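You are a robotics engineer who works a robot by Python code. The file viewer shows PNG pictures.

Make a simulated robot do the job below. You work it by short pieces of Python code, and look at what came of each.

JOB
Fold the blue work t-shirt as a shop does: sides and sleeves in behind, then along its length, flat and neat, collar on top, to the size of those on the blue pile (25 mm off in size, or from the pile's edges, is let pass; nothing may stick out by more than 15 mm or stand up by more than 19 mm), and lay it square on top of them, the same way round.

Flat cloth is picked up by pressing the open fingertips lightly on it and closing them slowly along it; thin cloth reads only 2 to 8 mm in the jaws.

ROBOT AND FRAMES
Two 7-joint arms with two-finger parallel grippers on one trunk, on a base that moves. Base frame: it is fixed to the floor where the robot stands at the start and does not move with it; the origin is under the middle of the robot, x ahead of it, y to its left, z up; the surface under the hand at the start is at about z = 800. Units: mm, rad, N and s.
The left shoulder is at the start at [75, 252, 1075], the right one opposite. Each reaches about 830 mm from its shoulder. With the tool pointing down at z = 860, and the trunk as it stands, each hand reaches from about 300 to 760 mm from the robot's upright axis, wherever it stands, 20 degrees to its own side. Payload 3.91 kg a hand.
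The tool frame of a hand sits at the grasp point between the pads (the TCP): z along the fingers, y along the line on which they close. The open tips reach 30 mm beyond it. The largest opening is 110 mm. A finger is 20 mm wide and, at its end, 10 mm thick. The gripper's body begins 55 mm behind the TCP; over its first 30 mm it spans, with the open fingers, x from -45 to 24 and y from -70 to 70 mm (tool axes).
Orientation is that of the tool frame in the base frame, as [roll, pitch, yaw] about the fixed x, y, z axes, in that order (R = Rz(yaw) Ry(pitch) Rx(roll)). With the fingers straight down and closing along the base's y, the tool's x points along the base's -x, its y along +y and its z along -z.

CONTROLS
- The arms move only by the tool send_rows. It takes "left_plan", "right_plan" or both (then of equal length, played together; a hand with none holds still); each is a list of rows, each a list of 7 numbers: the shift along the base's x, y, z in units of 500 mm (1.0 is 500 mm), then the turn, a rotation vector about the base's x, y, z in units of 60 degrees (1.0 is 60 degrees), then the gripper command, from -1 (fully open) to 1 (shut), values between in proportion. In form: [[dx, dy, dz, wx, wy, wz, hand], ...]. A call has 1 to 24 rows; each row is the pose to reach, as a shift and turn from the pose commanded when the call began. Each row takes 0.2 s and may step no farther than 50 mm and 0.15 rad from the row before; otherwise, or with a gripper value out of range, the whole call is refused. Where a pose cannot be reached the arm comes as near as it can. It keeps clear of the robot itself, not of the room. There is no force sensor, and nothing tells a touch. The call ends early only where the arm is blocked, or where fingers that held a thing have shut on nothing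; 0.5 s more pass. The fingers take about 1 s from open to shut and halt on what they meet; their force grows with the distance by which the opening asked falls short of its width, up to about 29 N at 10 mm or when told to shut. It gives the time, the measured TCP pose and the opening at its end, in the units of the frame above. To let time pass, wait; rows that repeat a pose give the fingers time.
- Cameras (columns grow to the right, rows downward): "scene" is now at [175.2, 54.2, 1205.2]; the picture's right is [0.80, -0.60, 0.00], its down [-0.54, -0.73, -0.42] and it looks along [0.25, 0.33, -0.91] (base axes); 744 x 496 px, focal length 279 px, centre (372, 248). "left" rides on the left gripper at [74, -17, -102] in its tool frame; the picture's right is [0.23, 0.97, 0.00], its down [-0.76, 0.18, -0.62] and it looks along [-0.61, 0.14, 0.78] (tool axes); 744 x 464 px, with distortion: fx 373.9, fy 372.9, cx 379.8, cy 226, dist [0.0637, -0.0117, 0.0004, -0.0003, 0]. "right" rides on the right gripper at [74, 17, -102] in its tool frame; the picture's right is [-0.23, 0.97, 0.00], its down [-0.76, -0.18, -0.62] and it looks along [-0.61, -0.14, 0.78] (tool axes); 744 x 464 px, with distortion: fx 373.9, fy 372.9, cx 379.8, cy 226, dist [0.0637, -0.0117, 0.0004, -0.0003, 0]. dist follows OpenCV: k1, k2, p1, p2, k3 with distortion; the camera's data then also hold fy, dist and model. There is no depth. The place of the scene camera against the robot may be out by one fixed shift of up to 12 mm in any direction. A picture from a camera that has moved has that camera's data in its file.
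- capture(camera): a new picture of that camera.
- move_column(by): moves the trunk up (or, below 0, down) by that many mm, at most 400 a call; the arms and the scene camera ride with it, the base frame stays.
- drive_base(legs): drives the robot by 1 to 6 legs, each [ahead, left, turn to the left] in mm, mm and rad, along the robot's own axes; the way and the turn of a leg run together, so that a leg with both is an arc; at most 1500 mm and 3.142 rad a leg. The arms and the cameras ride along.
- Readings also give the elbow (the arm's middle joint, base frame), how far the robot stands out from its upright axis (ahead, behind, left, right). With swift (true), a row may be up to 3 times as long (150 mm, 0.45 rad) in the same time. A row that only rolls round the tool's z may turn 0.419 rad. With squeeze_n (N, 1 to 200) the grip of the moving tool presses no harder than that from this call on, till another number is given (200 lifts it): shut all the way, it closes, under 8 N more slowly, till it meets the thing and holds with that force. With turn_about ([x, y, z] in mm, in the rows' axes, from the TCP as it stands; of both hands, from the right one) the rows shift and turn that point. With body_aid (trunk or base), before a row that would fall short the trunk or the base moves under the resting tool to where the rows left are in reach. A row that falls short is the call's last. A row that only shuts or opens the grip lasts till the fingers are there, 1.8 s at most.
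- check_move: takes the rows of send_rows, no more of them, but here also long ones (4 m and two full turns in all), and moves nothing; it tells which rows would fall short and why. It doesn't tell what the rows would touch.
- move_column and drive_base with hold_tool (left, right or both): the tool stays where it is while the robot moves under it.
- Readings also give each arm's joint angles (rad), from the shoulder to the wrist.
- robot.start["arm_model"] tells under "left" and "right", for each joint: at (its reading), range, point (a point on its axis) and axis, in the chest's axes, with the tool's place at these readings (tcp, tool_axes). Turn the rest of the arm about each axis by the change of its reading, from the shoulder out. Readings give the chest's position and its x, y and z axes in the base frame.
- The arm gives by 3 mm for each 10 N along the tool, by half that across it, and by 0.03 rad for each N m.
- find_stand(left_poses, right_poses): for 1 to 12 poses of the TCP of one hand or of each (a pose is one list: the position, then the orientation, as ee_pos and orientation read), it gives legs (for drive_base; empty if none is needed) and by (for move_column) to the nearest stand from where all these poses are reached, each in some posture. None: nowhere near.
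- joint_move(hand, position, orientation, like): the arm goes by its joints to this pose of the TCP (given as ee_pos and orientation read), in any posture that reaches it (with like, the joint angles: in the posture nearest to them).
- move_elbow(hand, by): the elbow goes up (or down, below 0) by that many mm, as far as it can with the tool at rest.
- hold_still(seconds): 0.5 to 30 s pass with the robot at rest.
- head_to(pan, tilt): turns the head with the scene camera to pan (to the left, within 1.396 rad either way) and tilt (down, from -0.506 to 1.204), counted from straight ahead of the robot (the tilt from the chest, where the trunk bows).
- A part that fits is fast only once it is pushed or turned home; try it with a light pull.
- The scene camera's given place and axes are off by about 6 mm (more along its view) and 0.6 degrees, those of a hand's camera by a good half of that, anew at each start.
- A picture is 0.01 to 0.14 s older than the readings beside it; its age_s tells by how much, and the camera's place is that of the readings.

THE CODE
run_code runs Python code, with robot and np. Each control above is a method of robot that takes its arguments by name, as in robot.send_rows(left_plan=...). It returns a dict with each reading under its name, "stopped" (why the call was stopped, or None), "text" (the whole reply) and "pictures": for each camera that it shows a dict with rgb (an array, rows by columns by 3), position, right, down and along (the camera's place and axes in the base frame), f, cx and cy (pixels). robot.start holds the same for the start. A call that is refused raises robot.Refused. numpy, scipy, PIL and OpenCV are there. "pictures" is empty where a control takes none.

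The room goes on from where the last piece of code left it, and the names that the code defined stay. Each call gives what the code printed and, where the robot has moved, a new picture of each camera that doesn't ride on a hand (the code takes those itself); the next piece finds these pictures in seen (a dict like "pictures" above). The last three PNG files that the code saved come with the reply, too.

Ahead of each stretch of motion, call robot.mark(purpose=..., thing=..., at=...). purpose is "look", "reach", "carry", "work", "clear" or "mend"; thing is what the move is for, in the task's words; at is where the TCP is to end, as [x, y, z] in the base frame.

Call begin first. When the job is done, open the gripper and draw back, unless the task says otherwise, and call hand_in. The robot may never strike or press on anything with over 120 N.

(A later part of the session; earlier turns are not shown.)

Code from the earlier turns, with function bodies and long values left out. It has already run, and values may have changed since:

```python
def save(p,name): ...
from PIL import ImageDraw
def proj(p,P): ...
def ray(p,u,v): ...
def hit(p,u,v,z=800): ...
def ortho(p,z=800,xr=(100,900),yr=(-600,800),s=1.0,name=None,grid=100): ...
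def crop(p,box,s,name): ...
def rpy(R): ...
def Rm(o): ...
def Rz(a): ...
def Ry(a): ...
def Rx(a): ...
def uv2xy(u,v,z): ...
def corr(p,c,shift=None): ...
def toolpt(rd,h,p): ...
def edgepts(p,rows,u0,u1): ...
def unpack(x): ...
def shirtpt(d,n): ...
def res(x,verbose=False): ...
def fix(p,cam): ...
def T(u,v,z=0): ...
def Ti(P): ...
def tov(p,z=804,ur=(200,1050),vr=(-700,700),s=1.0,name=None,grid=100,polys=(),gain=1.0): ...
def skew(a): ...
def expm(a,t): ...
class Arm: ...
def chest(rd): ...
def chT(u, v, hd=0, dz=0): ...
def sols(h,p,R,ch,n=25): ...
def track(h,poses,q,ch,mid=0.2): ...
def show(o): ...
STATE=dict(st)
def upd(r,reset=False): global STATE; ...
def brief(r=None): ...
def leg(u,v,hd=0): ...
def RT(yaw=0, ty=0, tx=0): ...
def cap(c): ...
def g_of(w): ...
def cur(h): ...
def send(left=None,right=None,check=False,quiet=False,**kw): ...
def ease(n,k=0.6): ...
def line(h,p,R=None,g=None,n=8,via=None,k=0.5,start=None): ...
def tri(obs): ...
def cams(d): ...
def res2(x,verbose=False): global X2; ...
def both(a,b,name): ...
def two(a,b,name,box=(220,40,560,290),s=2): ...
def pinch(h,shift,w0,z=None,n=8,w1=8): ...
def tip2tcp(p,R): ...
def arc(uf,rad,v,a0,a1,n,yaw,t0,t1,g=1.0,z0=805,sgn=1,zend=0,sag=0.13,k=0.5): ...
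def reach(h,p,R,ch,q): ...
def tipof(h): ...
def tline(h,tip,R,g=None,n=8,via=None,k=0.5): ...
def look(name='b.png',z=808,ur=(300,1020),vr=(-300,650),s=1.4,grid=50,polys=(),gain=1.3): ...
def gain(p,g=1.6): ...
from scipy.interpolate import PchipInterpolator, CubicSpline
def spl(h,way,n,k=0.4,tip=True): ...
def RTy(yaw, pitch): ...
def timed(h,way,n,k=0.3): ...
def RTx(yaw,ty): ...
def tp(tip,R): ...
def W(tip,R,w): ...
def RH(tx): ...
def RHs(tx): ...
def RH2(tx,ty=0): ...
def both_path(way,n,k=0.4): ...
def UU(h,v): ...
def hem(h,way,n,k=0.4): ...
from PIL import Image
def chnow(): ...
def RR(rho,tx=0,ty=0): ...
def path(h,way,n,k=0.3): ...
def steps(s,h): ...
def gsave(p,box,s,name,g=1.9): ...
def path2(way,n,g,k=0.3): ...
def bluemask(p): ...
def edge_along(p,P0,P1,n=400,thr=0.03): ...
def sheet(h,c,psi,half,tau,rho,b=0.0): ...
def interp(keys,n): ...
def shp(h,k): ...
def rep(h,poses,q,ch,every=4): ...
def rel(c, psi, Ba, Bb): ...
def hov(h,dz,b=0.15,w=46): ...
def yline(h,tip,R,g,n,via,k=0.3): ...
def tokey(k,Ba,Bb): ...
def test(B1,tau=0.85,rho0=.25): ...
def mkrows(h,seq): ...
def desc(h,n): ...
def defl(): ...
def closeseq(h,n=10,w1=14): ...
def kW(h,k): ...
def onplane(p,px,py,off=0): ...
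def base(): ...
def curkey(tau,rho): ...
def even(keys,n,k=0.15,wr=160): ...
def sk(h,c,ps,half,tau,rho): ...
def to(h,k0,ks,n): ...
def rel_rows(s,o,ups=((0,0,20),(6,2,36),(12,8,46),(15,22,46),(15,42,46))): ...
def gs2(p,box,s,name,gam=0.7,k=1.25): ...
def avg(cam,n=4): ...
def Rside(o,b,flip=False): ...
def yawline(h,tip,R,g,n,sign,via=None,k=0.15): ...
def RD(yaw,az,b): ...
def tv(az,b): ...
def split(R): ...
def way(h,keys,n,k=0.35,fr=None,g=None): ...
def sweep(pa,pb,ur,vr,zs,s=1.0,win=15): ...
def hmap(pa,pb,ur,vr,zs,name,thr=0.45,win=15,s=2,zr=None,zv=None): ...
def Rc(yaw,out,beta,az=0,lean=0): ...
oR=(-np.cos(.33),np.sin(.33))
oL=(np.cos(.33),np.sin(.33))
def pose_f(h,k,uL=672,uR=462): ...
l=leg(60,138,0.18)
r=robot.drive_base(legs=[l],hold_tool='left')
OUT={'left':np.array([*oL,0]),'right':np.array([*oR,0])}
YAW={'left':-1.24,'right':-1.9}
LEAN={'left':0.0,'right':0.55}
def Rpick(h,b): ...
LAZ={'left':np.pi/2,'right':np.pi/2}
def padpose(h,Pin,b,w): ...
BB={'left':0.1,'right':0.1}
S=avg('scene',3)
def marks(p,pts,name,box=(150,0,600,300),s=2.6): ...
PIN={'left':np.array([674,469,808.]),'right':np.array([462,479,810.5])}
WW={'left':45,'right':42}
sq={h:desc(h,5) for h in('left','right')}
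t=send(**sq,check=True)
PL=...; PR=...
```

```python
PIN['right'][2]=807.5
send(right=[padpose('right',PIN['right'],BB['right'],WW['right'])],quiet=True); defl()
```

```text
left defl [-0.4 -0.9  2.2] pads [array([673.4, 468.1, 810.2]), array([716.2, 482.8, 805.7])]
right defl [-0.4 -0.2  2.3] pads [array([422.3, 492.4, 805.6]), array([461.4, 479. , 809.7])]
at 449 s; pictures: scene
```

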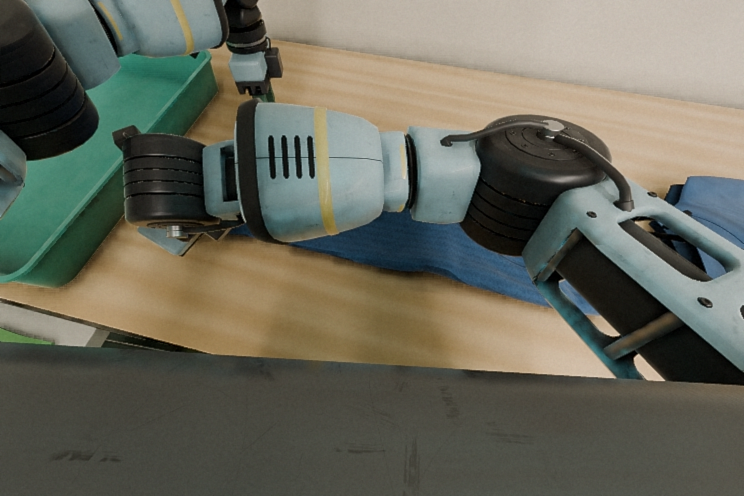

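```python
def closeseq(h,n=10,w1=14,dz=5.0,bmax=0.27,wend=6):
    out=[]
    for i in range(1,n+1):
        w=WW[h]+(w1-WW[h])*i/n
        b=min(np.arcsin(dz/(w+7)),bmax); b=BB[h]+(b-BB[h])*min(1,i/2)
        out.append(padpose(h,PIN[h],b,w))
    a,R,_=padpose(h,PIN[h]+[0,0,0.3],min(bmax,np.arcsin(dz/(wend+12))),wend+3); out.append((a,R,1.0)); out.append((a,R,1.0)); return out
PIN['right'][2]=808.0
sq={h:closeseq(h,n=9) for h in('left','right')}
print([steps(sq[h],h) for h in sq]); t=send(**sq,check=True)
if 'every' in t:
    robot.mark(purpose='reach',thing='hem corners of the blue t-shirt: pinch',at=list(T(*sq['left'][-1][0])))
    send(**sq); defl()
    PL=avg('left',2); PR=avg('right',2); two(dict(PL,rgb=np.clip(PL['rgb']*1.6,0,255).astype(np.uint8)),dict(PR,rgb=np.clip(PR['rgb']*1.6,0,255).astype(np.uint8)),'a.png')
```

```text
[array([1.692, 0.034]), array([1.823, 0.032])]
every row is in reach
t 451.6 stopped None base [ 63.  141.6] 0.178 chest [92.8, 167.7, 1081.2]
  left [686.9 472.1 836.7] rot [-0.193  0.14  -1.235] w 2.4 q [2.082, 0.093, -1.815, 0.29, 1.873, -1.67, -1.227] elb [ 421.  461. 1049.]
  right [444.1 467.8 833.1] rot [ 0.67   0.152 -1.771] w 2.4 q [1.794, -0.316, -1.531, 1.417, -2.416, 1.346, 0.614] elb [444.  86. 972.]
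left defl [ 1.2 -0.9  0.7] pads [array([679.4, 469.6, 807.7]), array([681.6, 470.4, 807.2])]
right defl [-2.3 -0.   1.4] pads [array([453.8, 481.1, 808. ]), array([456. , 480.4, 808.6])]
at 452 s; pictures: scene, a.png
```

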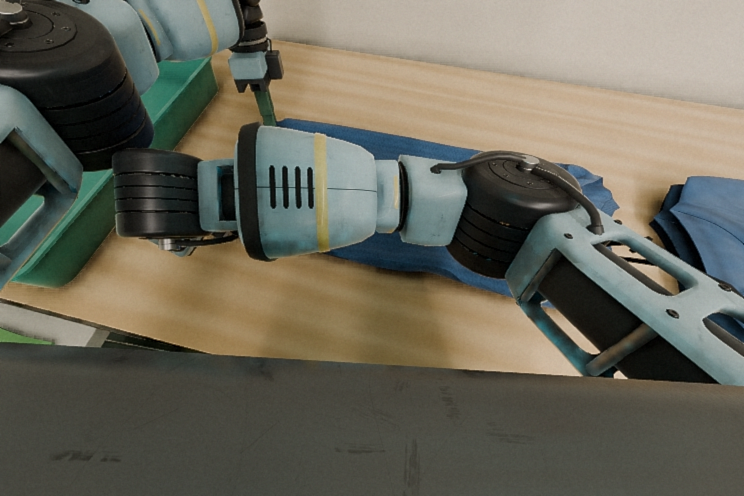

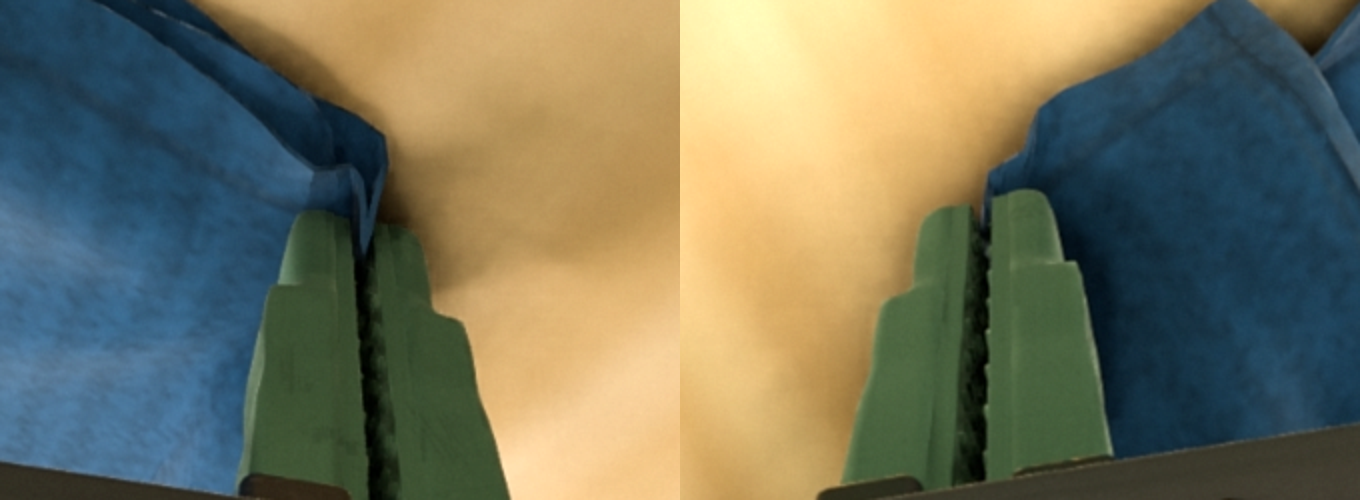

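```python
old={h:PIN[h].copy() for h in PIN}
PIN={'left':np.array([657,465,808.3]),'right':np.array([478,464,808.5])}; WW={'left':62,'right':58}; BB={'left':0.08,'right':0.085}
sq={}
for h in PIN:
    o=OUT[h]
    sq[h]=[padpose(h,old[h]+o*3+[0,0,4],0.25,20),padpose(h,old[h]+o*4+[0,0,12],0.2,34),padpose(h,0.6*old[h]+0.4*PIN[h]+o*3+[0,0,24],0.14,48),padpose(h,PIN[h]+[0,0,26],BB[h],WW[h]),padpose(h,PIN[h]+[0,0,16],BB[h],WW[h]),padpose(h,PIN[h]+[0,0,6],BB[h],WW[h]),padpose(h,PIN[h],BB[h],WW[h]),padpose(h,PIN[h],BB[h],WW[h])]
print([steps(sq[h],h) for h in sq]); t=send(**sq,check=True)
def hv(name='a.png',box=(200,20,580,290),s=2,k=1.6):
    global PL,PR
    PL=avg('left',2); PR=avg('right',2); f=lambda p:dict(p,rgb=np.clip(255*(p['rgb']/255.)**0.7*1.2,0,255).astype(np.uint8)); two(f(PL),f(PR),name,box,s)
if 'every' in t:
    robot.mark(purpose='mend',thing='hem corners of the blue t-shirt: grip deeper',at=list(T(*sq['left'][-1][0])))
    send(**sq,quiet=True); defl(); hv()
```

```text
[array([12.745,  0.06 ]), array([13.435,  0.06 ])]
left hand would fall short: row 1 (row 1: the arm is stretched; short by 7.0 mm and 0.017 rad; another posture of the arm reaches the last pose; with body_aid the robot looks for a place from which the rows are in reach)
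right hand would fall short: row 1, 2 (row 1: the arm would meet the robot's body; short by 8.0 mm and 0.017 rad; another posture of the arm reaches the last pose; with body_aid the robot looks for a place from which the rows are in reach)
at 452 s; pictures: scene
```

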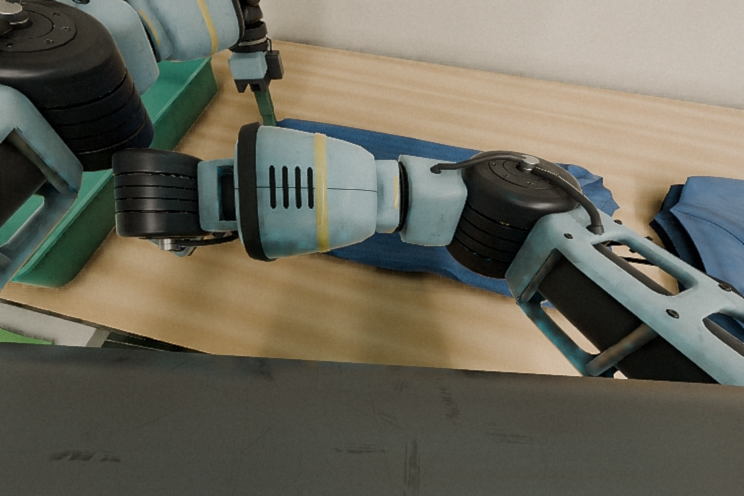

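```python
for h in PIN:
    o=OUT[h]
    sq[h][0]=padpose(h,old[h]+o*2+[0,0,3],0.15,20); sq[h][1]=padpose(h,old[h]+o*2+[0,0,12],0.08,34); sq[h][2]=padpose(h,0.6*old[h]+0.4*PIN[h]+o*3+[0,0,24],0.07,48)
print([steps(sq[h],h) for h in sq]); t=send(**sq,check=True)
if 'every' in t:
    robot.mark(purpose='mend',thing='hem corners of the blue t-shirt: grip deeper',at=list(T(*sq['left'][-1][0])))
    send(**sq,quiet=True); defl(); hv()
```

```text
[array([11.866,  0.12 ]), array([12.434,  0.12 ])]
every row is in reach
left defl [ 1.3 -0.8  3.1] pads [array([659.6, 464.6, 809.9]), array([718.1, 484.7, 807.8])]
right defl [-2.2  0.6  1.1] pads [array([420.3, 483.7, 805.7]), array([474.9, 465.1, 808.6])]
at 454 s; pictures: scene, a.png
```

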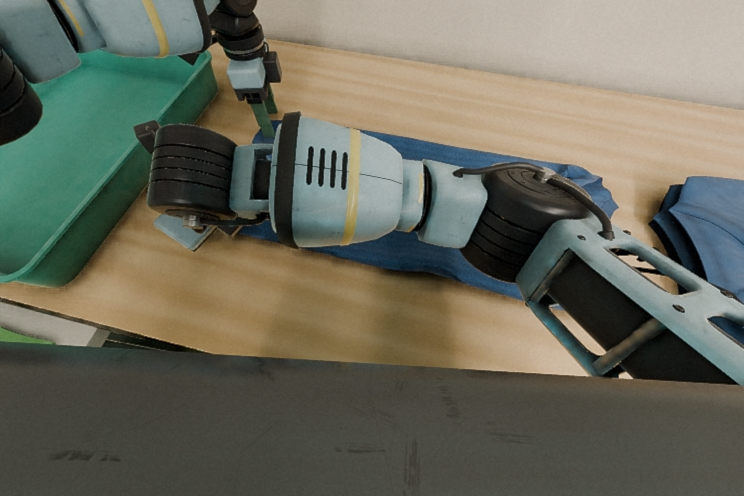

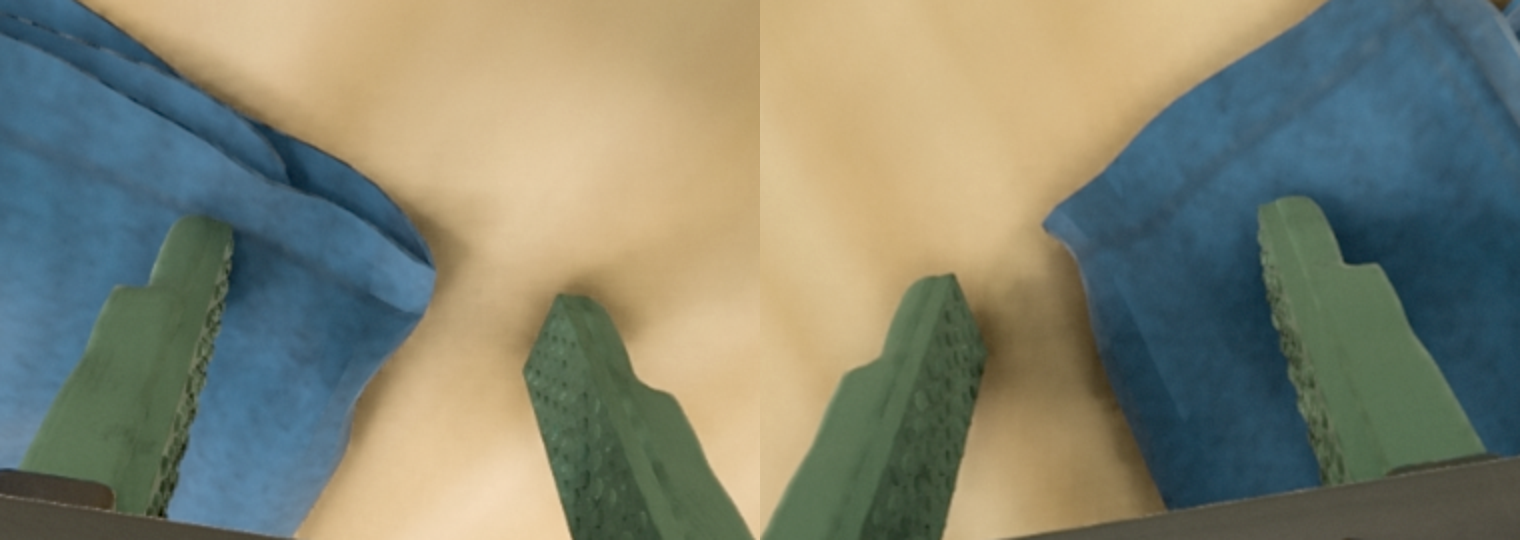

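```python
print(Ti(hit(PL,345,112,808)).round(0),Ti(hit(PL,418,155,815)).round(0))
BB={'left':0.075,'right':0.08}
sq={h:closeseq(h,n=11,w1=13,dz=4.5,bmax=0.22,wend=3) for h in('left','right')}
print([steps(sq[h],h) for h in sq]); t=send(**sq,check=True)
if 'every' in t:
    send(**sq); defl(); hv()
```

```text
[660. 483. 808.] [690. 486. 815.]
[array([3.577, 0.035]), array([3.578, 0.032])]
every row is in reach
t 458.6 stopped None base [ 62.9 141.7] 0.178 chest [92.4, 167.7, 1082.0]
  left [667.3 467.6 838.8] rot [-0.144  0.106 -1.236] w 5.6 q [2.145, 0.325, -1.827, 0.808, 1.855, -1.546, -0.96] elb [ 398.  535. 1071.]
  right [461.6 452.9 833.6] rot [ 0.634  0.202 -1.79 ] w 4.9 q [1.784, -0.246, -1.492, 1.447, -2.368, 1.319, 0.574] elb [455.  66. 968.]
left defl [ 1.3 -0.5  1.6] pads [array([659.9, 465.1, 809.7]), array([665.1, 466.9, 808.8])]
right defl [-3.3  0.9  0.5] pads [array([468.8, 467. , 808. ]), array([473.3, 465.4, 808.9])]
at 459 s; pictures: scene, a.png
```

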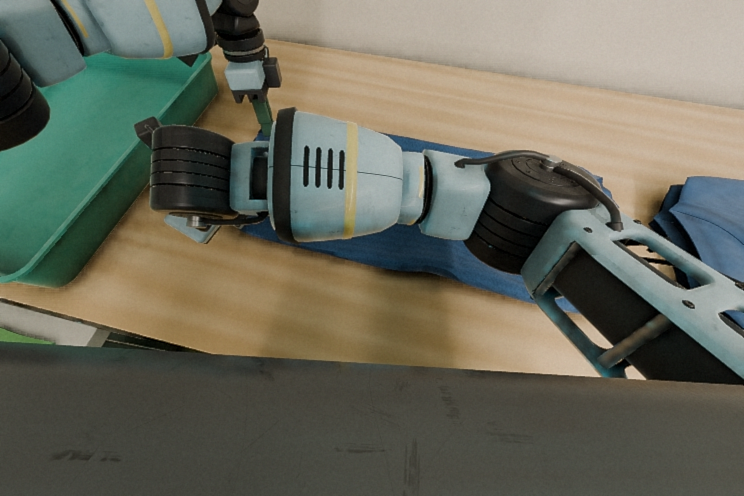

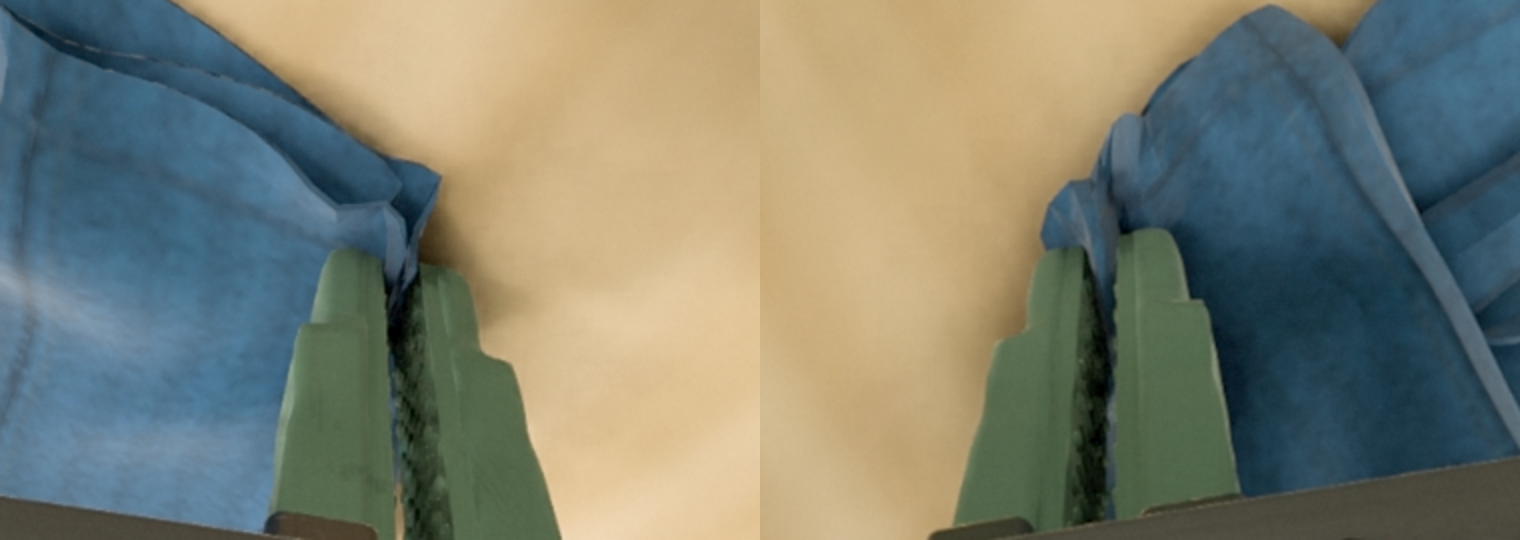

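```python
KF=np.array([(465,0,0,0.0,0.55,0.2,-0.2),(440,38,.07,0,0.55,0.12,-.12),(378,98,.19,0,0.58,0.05,-.05),(305,168,.32,-.25,0.7,0,0),(235,240,.43,-.45,0.7,-.05,0),(176,275,.5,-.6,0.7,-.1,0),(115,245,.58,-.6,0.6,-.05,0),(45,178,.7,-.5,0.4,0,0),(-32,105,.83,-.35,0.2,0.05,-.05),(-88,55,.94,-.25,0.05,0.1,-.1),(-113,28,1,-.2,0,0.15,-.15)],float)
UL,UR=662,472
def pose_f(h,k):
    v,hh,f,ll,lr,lu,lul=k
    if h=='left': yaw=-1.24+2.48*f; t=np.array([lul,ll]); tip=(UL,v,808+hh)
    else: yaw=-1.9-2.48*f; t=np.array([lu,lr]); tip=(UR,v,808+hh)
    R=RD(yaw,np.arctan2(t[1],t[0]),np.linalg.norm(t)); return tip2tcp(tip,R),R
FK=PchipInterpolator(np.arange(len(KF)),KF)
def frows(a,b,n,k=0.3): return {h:[(*pose_f(h,FK(a+(b-a)*s)),1.0) for s in ease(n,k)] for h in('left','right')}
sq=frows(0,2,8)
print([steps(sq[h],h) for h in sq]); t=send(**sq,check=True)
if 'every' in t:
    robot.mark(purpose='work',thing='blue t-shirt: fold the hem over to the collar',at=list(T(662,-113,866)))
    send(**sq); hv(box=(0,0,744,330),s=1)
```

```text
[array([24.09 ,  0.085]), array([24.156,  0.241])]
every row is in reach
Traceback (most recent call last):
  File "code178", line 14, in <module>
    send(**sq); hv(box=(0,0,744,330),s=1)
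    ~~~~^^^^^^
  File "code16", line 16, in send
    r=robot.send_rows(**pl,**kw); upd(r)
Refused: row 1 steps farther than a row can; nothing moved
at 459 s; pictures: scene
```

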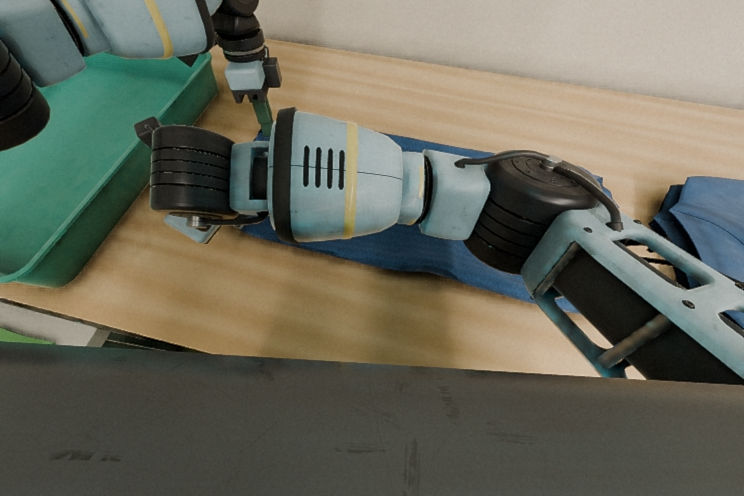

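```python
def leanof(h):
    t,y=split(cur(h)[1]); d=np.cross(t,[0,0,-1.]); return d[:2],y
for h in('left','right'): print(h,leanof(h),tipof(h))
(dl,yl),(dr,yr)=leanof('left'),leanof('right')
KF[0,3:]=[dl[1],dr[1],dr[0],dl[0]]; KF[1,3:]=[0,0.52,0.25,-0.12]; KF[2,3:]=[0,0.56,0.1,-.05]
FK=PchipInterpolator(np.arange(len(KF)),KF)
sq=frows(0,2,8)
print([steps(sq[h],h) for h in sq]); t=send(**sq,check=True)
if 'every' in t and max(steps(sq[h],h)[1] for h in sq)<0.15:
    send(**sq); hv(box=(0,0,744,330),s=1)
```

```text
left (array([-0.208, -0.071]), np.float64(-1.24)) [659.769 465.951 807.945]
right (array([0.366, 0.46 ]), np.float64(-1.8376958892100845)) [475.23  464.947 808.144]
[array([24.09 ,  0.085]), array([24.341,  0.104])]
every row is in reach
t 460.8 stopped None base [ 62.9 141.7] 0.178 chest [93.2, 168.2, 1079.9]
  left [665.5 377.8 936.4] rot [ 0.023  0.03  -0.772] w 3.1 q [2.363, 0.274, -1.843, 1.082, 1.854, -1.534, -0.182] elb [ 398.  519. 1139.]
  right [467.2 362.7 930.8] rot [ 0.362  0.652 -2.302] w 4.5 q [1.721, 0.005, -1.114, 1.792, -2.1, 1.513, 0.981] elb [483. -15. 950.]
at 461 s; pictures: scene, a.png
```

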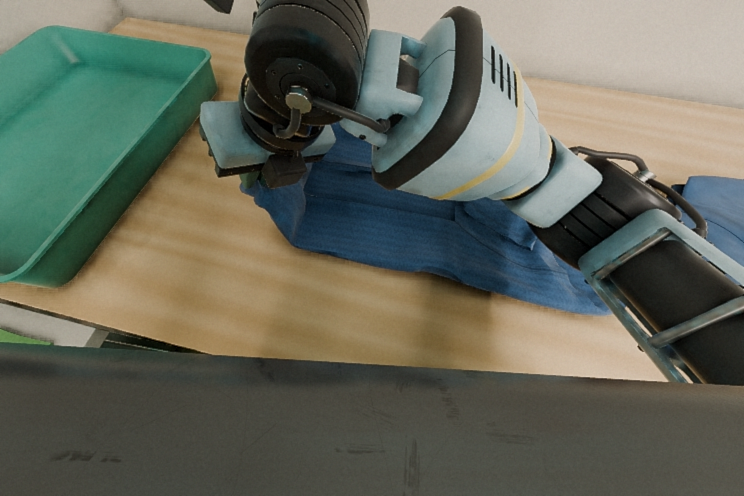

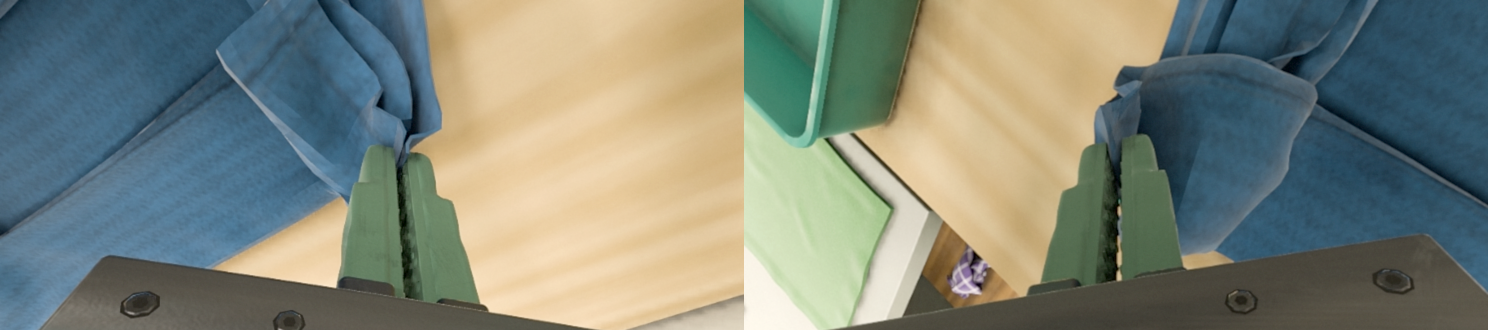

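```python
gsave(PL,(0,0,520,300),2.6,'a.png'); gsave(PR,(250,0,744,300),2.6,'b.png'); S=avg('scene',3); gsave(S,(180,80,560,320),3.4,'c.png')
```

```text
at 461 s; pictures: a.png, b.png, c.png
```

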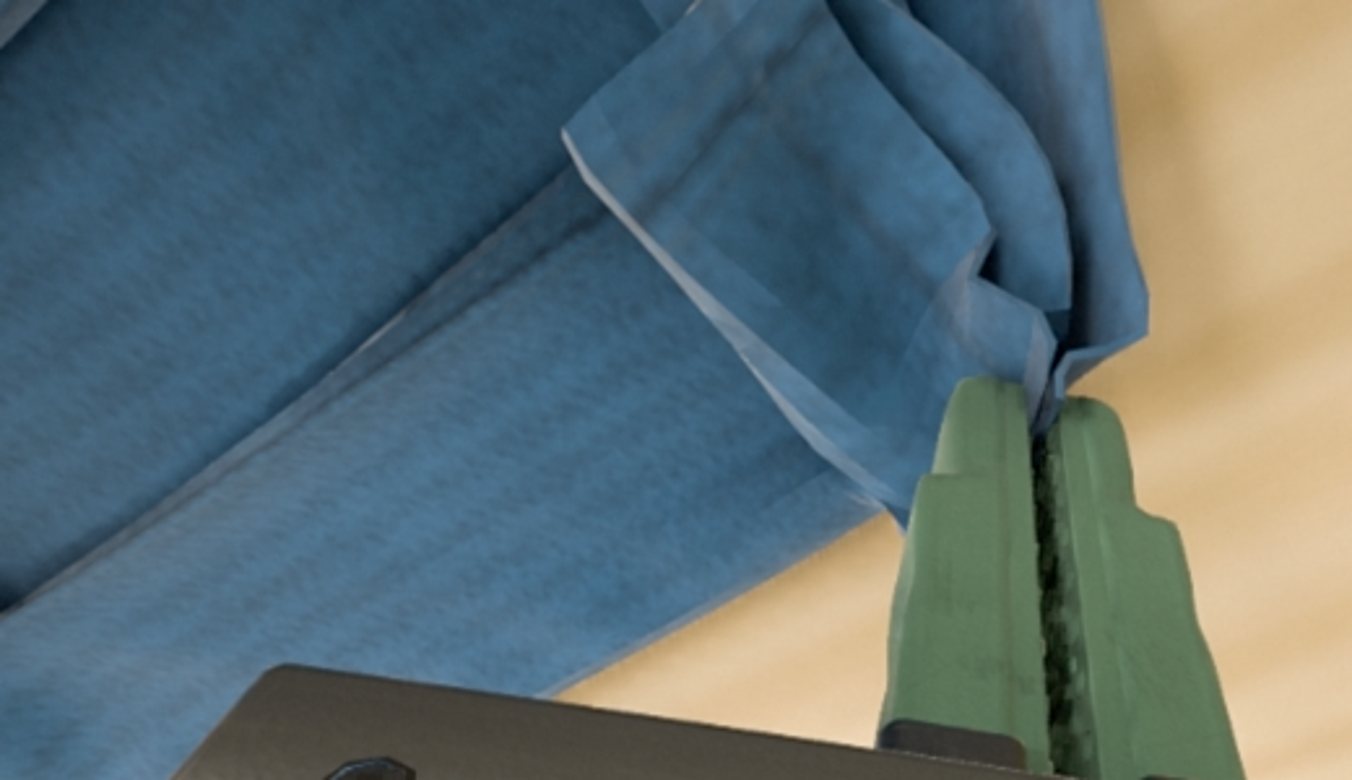

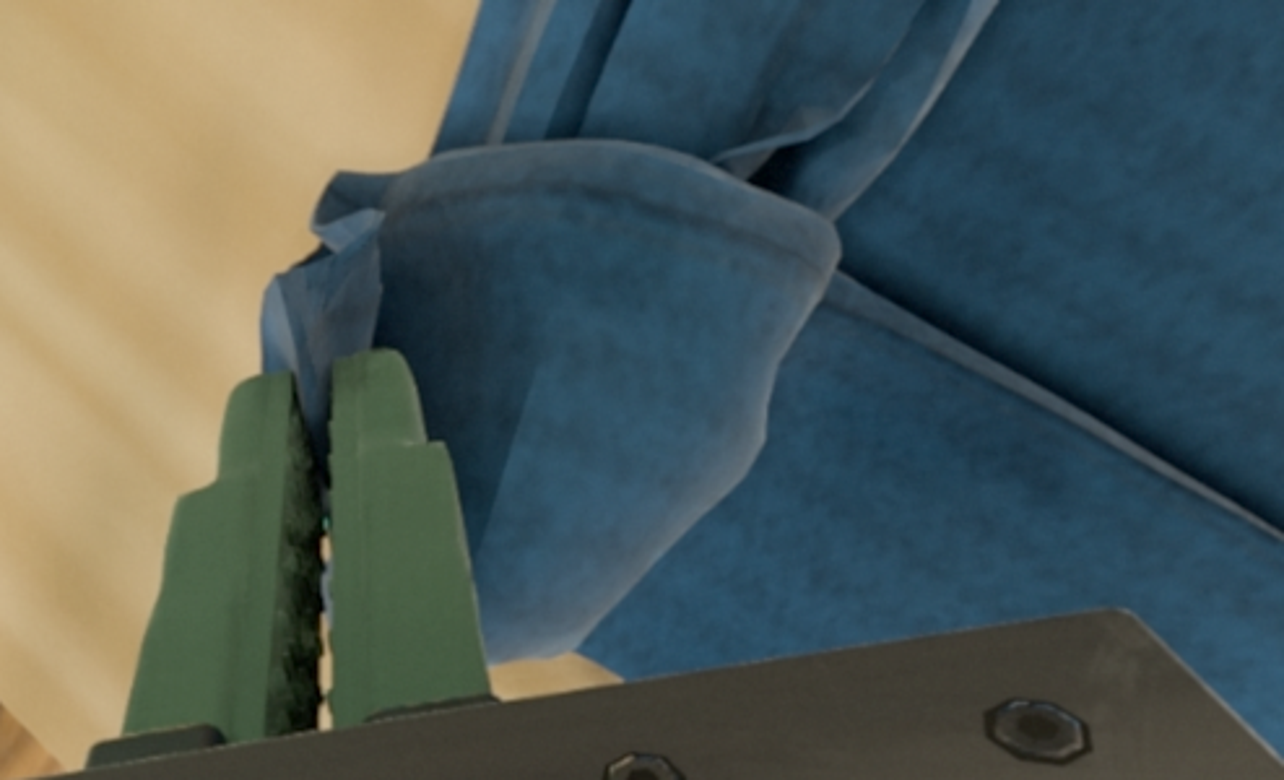

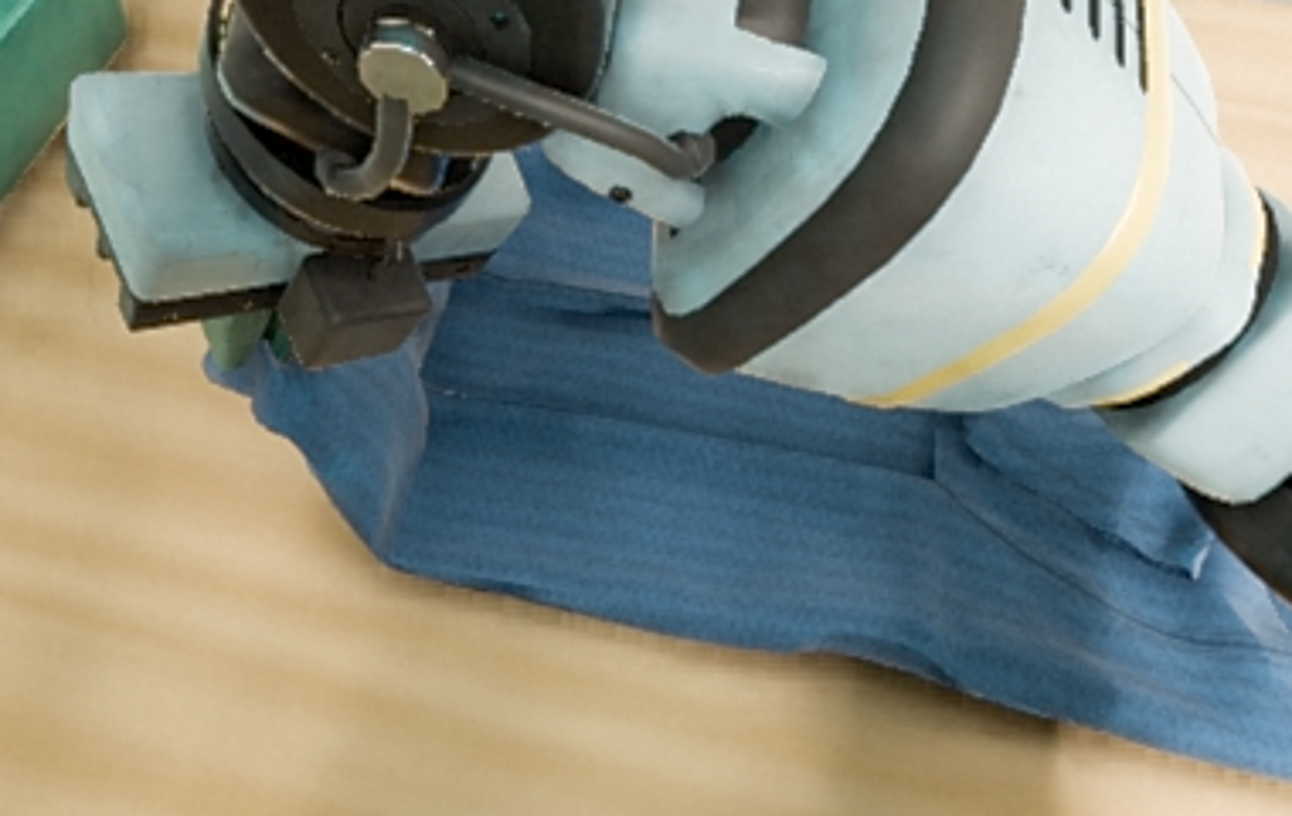

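```python
ss=np.arange(2,10.01,0.5)
for B in [(63,141.6,0.178),(68,10,-0.06),(70,-10,-0.12),(70,-30,-0.1),(70,-20,-0.2)]:
    ch=chT(*B,dz=-5); print(B)
    for h in('left','right'):
        q=np.array(STATE[h+'_joint angles']); o=track(h,[pose_f(h,FK(2))]*3+[pose_f(h,FK(s)) for s in ss],q,ch)[3:]
        print(' ',h,'bad',[(float(ss[i]),round(x[1])) for i,x in enumerate(o) if x[1]>3 or x[2]>0.02])
        for i in (2,3,6,16): print('     ',ss[i],o[i][0].round(2),'wr',(Rz(-B[2])@(o[i][3][5]-[B[0],B[1],0])).round(0))
sq=frows(2,3.5,8); print([steps(sq[h],h) for h in sq]); t=send(**sq,check=True)
```

```text
(63, 141.6, 0.178)
  left bad [(7.5, 20), (8.0, 47), (8.5, 81), (9.0, 107), (9.5, 121), (10.0, 130)]
      3.0 [ 2.26  0.24 -1.44  1.03  1.81 -1.64  0.21] wr [ 628.  108. 1189.]
      3.5 [ 2.29  0.19 -1.36  0.97  1.86 -1.65  0.37] wr [ 626.   95. 1221.]
      5.0 [ 2.3   0.01 -1.16  0.8   1.9  -1.61  0.72] wr [ 618.   50. 1265.]
      10.0 [ 2.03 -0.37 -1.54  0.76  1.67 -1.26  2.31] wr [ 528. -162. 1035.]
  right bad []
      3.0 [ 2.07  0.38 -1.29  2.   -1.66  1.15  1.37] wr [ 406.  -51. 1144.]
      3.5 [ 2.12  0.47 -1.21  2.03 -1.51  1.2   1.47] wr [ 405.  -87. 1183.]
      5.0 [ 2.2   0.71 -1.07  2.05 -1.17  1.32  1.63] wr [ 403. -181. 1250.]
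      10.0 [ 1.91  1.4  -1.42  2.48 -1.77  1.52  2.5 ] wr [ 328. -318. 1053.]
(68, 10, -0.06)
  left bad []
      3.0 [ 2.27  0.91 -1.45  1.39  1.83 -1.7   0.14] wr [ 572.  384. 1189.]
      3.5 [ 2.3   0.86 -1.38  1.36  1.92 -1.7   0.34] wr [ 573.  371. 1221.]
      5.0 [ 2.27  0.73 -1.2   1.31  2.03 -1.65  0.79] wr [ 576.  325. 1265.]
      10.0 [ 2.04 -0.21 -1.43  0.57  1.64 -1.54  2.07] wr [ 630.  -42. 1049.]
  right bad [(2.0, 95), (2.5, 29)]
      3.0 [ 2.31 -0.28 -1.53  1.33 -1.38  0.9   1.1 ] wr [ 394.  177. 1144.]
      3.5 [ 2.32 -0.18 -1.43  1.41 -1.35  1.    1.25] wr [ 402.  142. 1183.]
      5.0 [ 2.33  0.05 -1.26  1.57 -1.22  1.19  1.52] wr [ 422.   50. 1250.]
      10.0 [ 2.13  0.58 -1.64  2.21 -1.75  1.52  2.82] wr [ 378. -100. 1053.]
(70, -10, -0.12)
  left bad []
      3.0 [ 2.27  1.05 -1.42  1.44  1.83 -1.72  0.12] wr [ 543.  438. 1189.]
      3.5 [ 2.29  1.   -1.37  1.42  1.92 -1.73  0.33] wr [ 545.  424. 1221.]
      5.0 [ 2.27  0.87 -1.19  1.38  2.05 -1.67  0.79] wr [ 551.  379. 1265.]
      10.0 [ 2.03  0.02 -1.46  0.89  1.67 -1.52  2.22] wr [ 627.   16. 1049.]
  right bad [(2.0, 142), (2.5, 78), (3.0, 21)]
      3.0 [ 2.45 -0.37 -1.68  1.23 -1.14  0.74  1.02] wr [ 386.  203. 1143.]
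      3.5 [ 2.41 -0.31 -1.52  1.27 -1.19  0.92  1.14] wr [ 388.  185. 1183.]
      5.0 [ 2.37 -0.07 -1.3   1.45 -1.17  1.16  1.45] wr [ 414.   95. 1250.]
      10.0 [ 2.15  0.44 -1.66  2.13 -1.74  1.5   2.82] wr [ 379.  -58. 1053.]
(70, -30, -0.1)
  left bad []
      3.0 [ 2.27  1.04 -1.43  1.39  1.83 -1.73  0.07] wr [ 550.  447. 1189.]
      3.5 [ 2.3   0.99 -1.38  1.37  1.92 -1.75  0.28] wr [ 551.  433. 1221.]
      5.0 [ 2.28  0.87 -1.21  1.34  2.06 -1.69  0.74] wr [ 556.  388. 1265.]
      10.0 [ 2.03  0.05 -1.47  0.93  1.68 -1.52  2.21] wr [ 626.   23. 1049.]
  right bad [(2.0, 155), (2.5, 94), (3.0, 37)]
      3.0 [ 2.26 -0.37 -1.47  1.2  -1.48  0.92  1.13] wr [ 395.  203. 1145.]
      3.5 [ 2.31 -0.36 -1.4   1.2  -1.36  1.03  1.17] wr [ 390.  197. 1183.]
      5.0 [ 2.36 -0.11 -1.28  1.41 -1.21  1.17  1.47] wr [ 414.  106. 1250.]
      10.0 [ 2.15  0.4  -1.66  2.11 -1.73  1.5   2.87] wr [ 376.  -46. 1053.]
(70, -20, -0.2)
  left bad []
      3.0 [ 2.24  1.2  -1.37  1.51  1.82 -1.75  0.12] wr [ 505.  489. 1189.]
      3.5 [ 2.27  1.15 -1.32  1.49  1.91 -1.76  0.34] wr [ 507.  476. 1221.]
      5.0 [ 2.26  1.02 -1.17  1.46  2.06 -1.69  0.81] wr [ 517.  431. 1265.]
      10.0 [ 2.03  0.21 -1.48  1.09  1.69 -1.49  2.31] wr [ 622.   76. 1049.]
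  right bad [(2.0, 179), (2.5, 130), (3.0, 67), (3.5, 23)]
      3.0 [ 2.29 -0.37 -1.51  1.23 -1.46  0.85  1.14] wr [ 384.  204. 1144.]
      3.5 [ 2.37 -0.37 -1.46  1.22 -1.26  0.94  1.14] wr [ 377.  203. 1185.]
      5.0 [ 2.4  -0.2  -1.31  1.33 -1.12  1.16  1.37] wr [ 403.  137. 1250.]
      10.0 [ 2.17  0.31 -1.67  2.04 -1.72  1.47  2.78] wr [ 380.  -18. 1053.]
[array([20.829,  0.101]), array([22.752,  0.089])]
every row is in reach
at 461 s; pictures: scene
```

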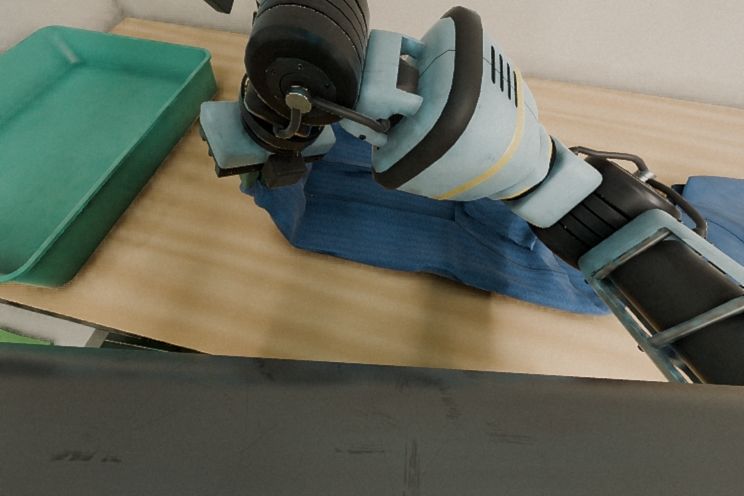

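```python
KF[6,3]=-0.68; KF[7,3]=-0.7; KF[8,3]=-0.52; KF[9,3]=-0.3; KF[7,4]=0.5; KF[7,5]=-0.05
FK=PchipInterpolator(np.arange(len(KF)),KF)
sq=frows(2,7.3,22,k=0.35); print([steps(sq[h],h) for h in sq]); t=send(**sq,check=True)
if 'every' in t and max(steps(sq[h],h)[1] for h in sq)<0.15:
    send(**sq); hv(box=(0,0,744,330),s=1)
```

```text
[array([26.733,  0.102]), array([28.142,  0.089])]
left hand would fall short: row 21, 22 (row 21: the arm would meet the robot's body; short by 16.0 mm and 0.052 rad; no clear posture reaches the last pose from here; it does with the base 0.0 mm ahead and -100.0 to the left; it does with the tool turned by [-0.017, -0.209, 0.157] rad about the base axes; with body_aid the robot looks for a place from which the rows are in reach)
at 461 s; pictures: scene
```

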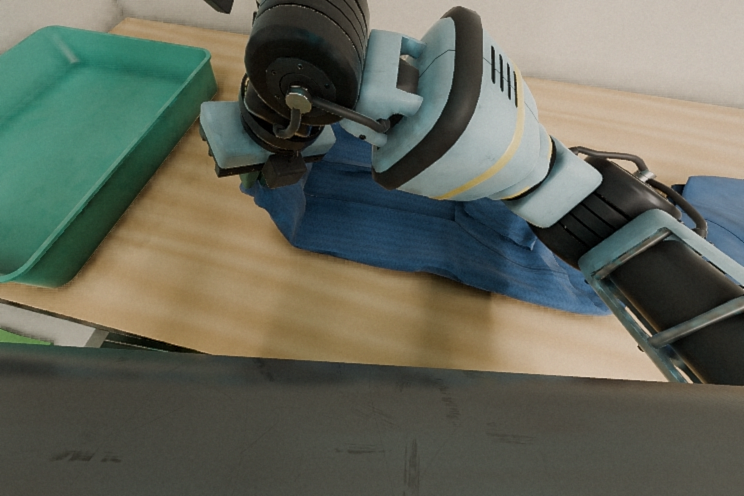

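```python
sq=frows(2,6.9,21,k=0.35); print([steps(sq[h],h) for h in sq]); t=send(**sq,check=True)
if 'every' in t and max(steps(sq[h],h)[1] for h in sq)<0.15:
    send(**sq); hv(box=(0,0,744,330),s=1)
```

```text
[array([26.273,  0.1  ]), array([27.66 ,  0.088])]
every row is in reach
t 466.2 stopped None base [ 63.  141.6] 0.178 chest [92.9, 168.2, 1080.8]
  left [ 663.5   70.9 1016. ] rot [-0.64   0.173  0.437] w 3.1 q [2.332, -0.188, -1.639, 0.707, 2.306, -1.248, 1.108] elb [ 418.  366. 1134.]
  right [ 471.5   37.8 1018.3] rot [ 0.221 -0.707  2.566] w 4.5 q [1.653, 0.876, -0.583, 2.297, -1.319, 1.679, 2.025] elb [ 433. -299.  990.]
at 467 s; pictures: scene, a.png
```

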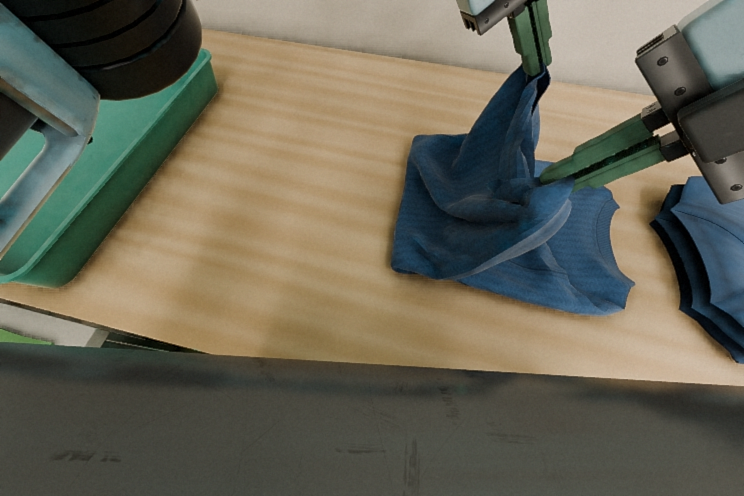

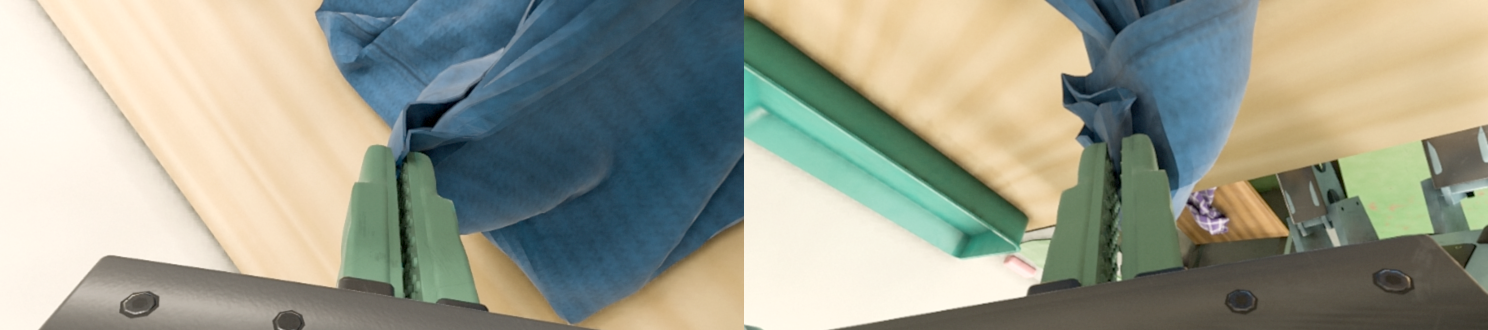

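```python
S13=avg('scene',4); gs2(S13,(370,30,650,330),4,'a.png'); gsave(PL,(250,0,744,350),2.6,'b.png'); gsave(PR,(200,0,600,260),3,'c.png')
print([Ti(hit(S13,*x,815)).round(0) for x in((413,136),(391,268))])
```

```text
[array([709., 194., 815.]), array([433., 181., 815.])]
at 467 s; pictures: a.png, b.png, c.png
```

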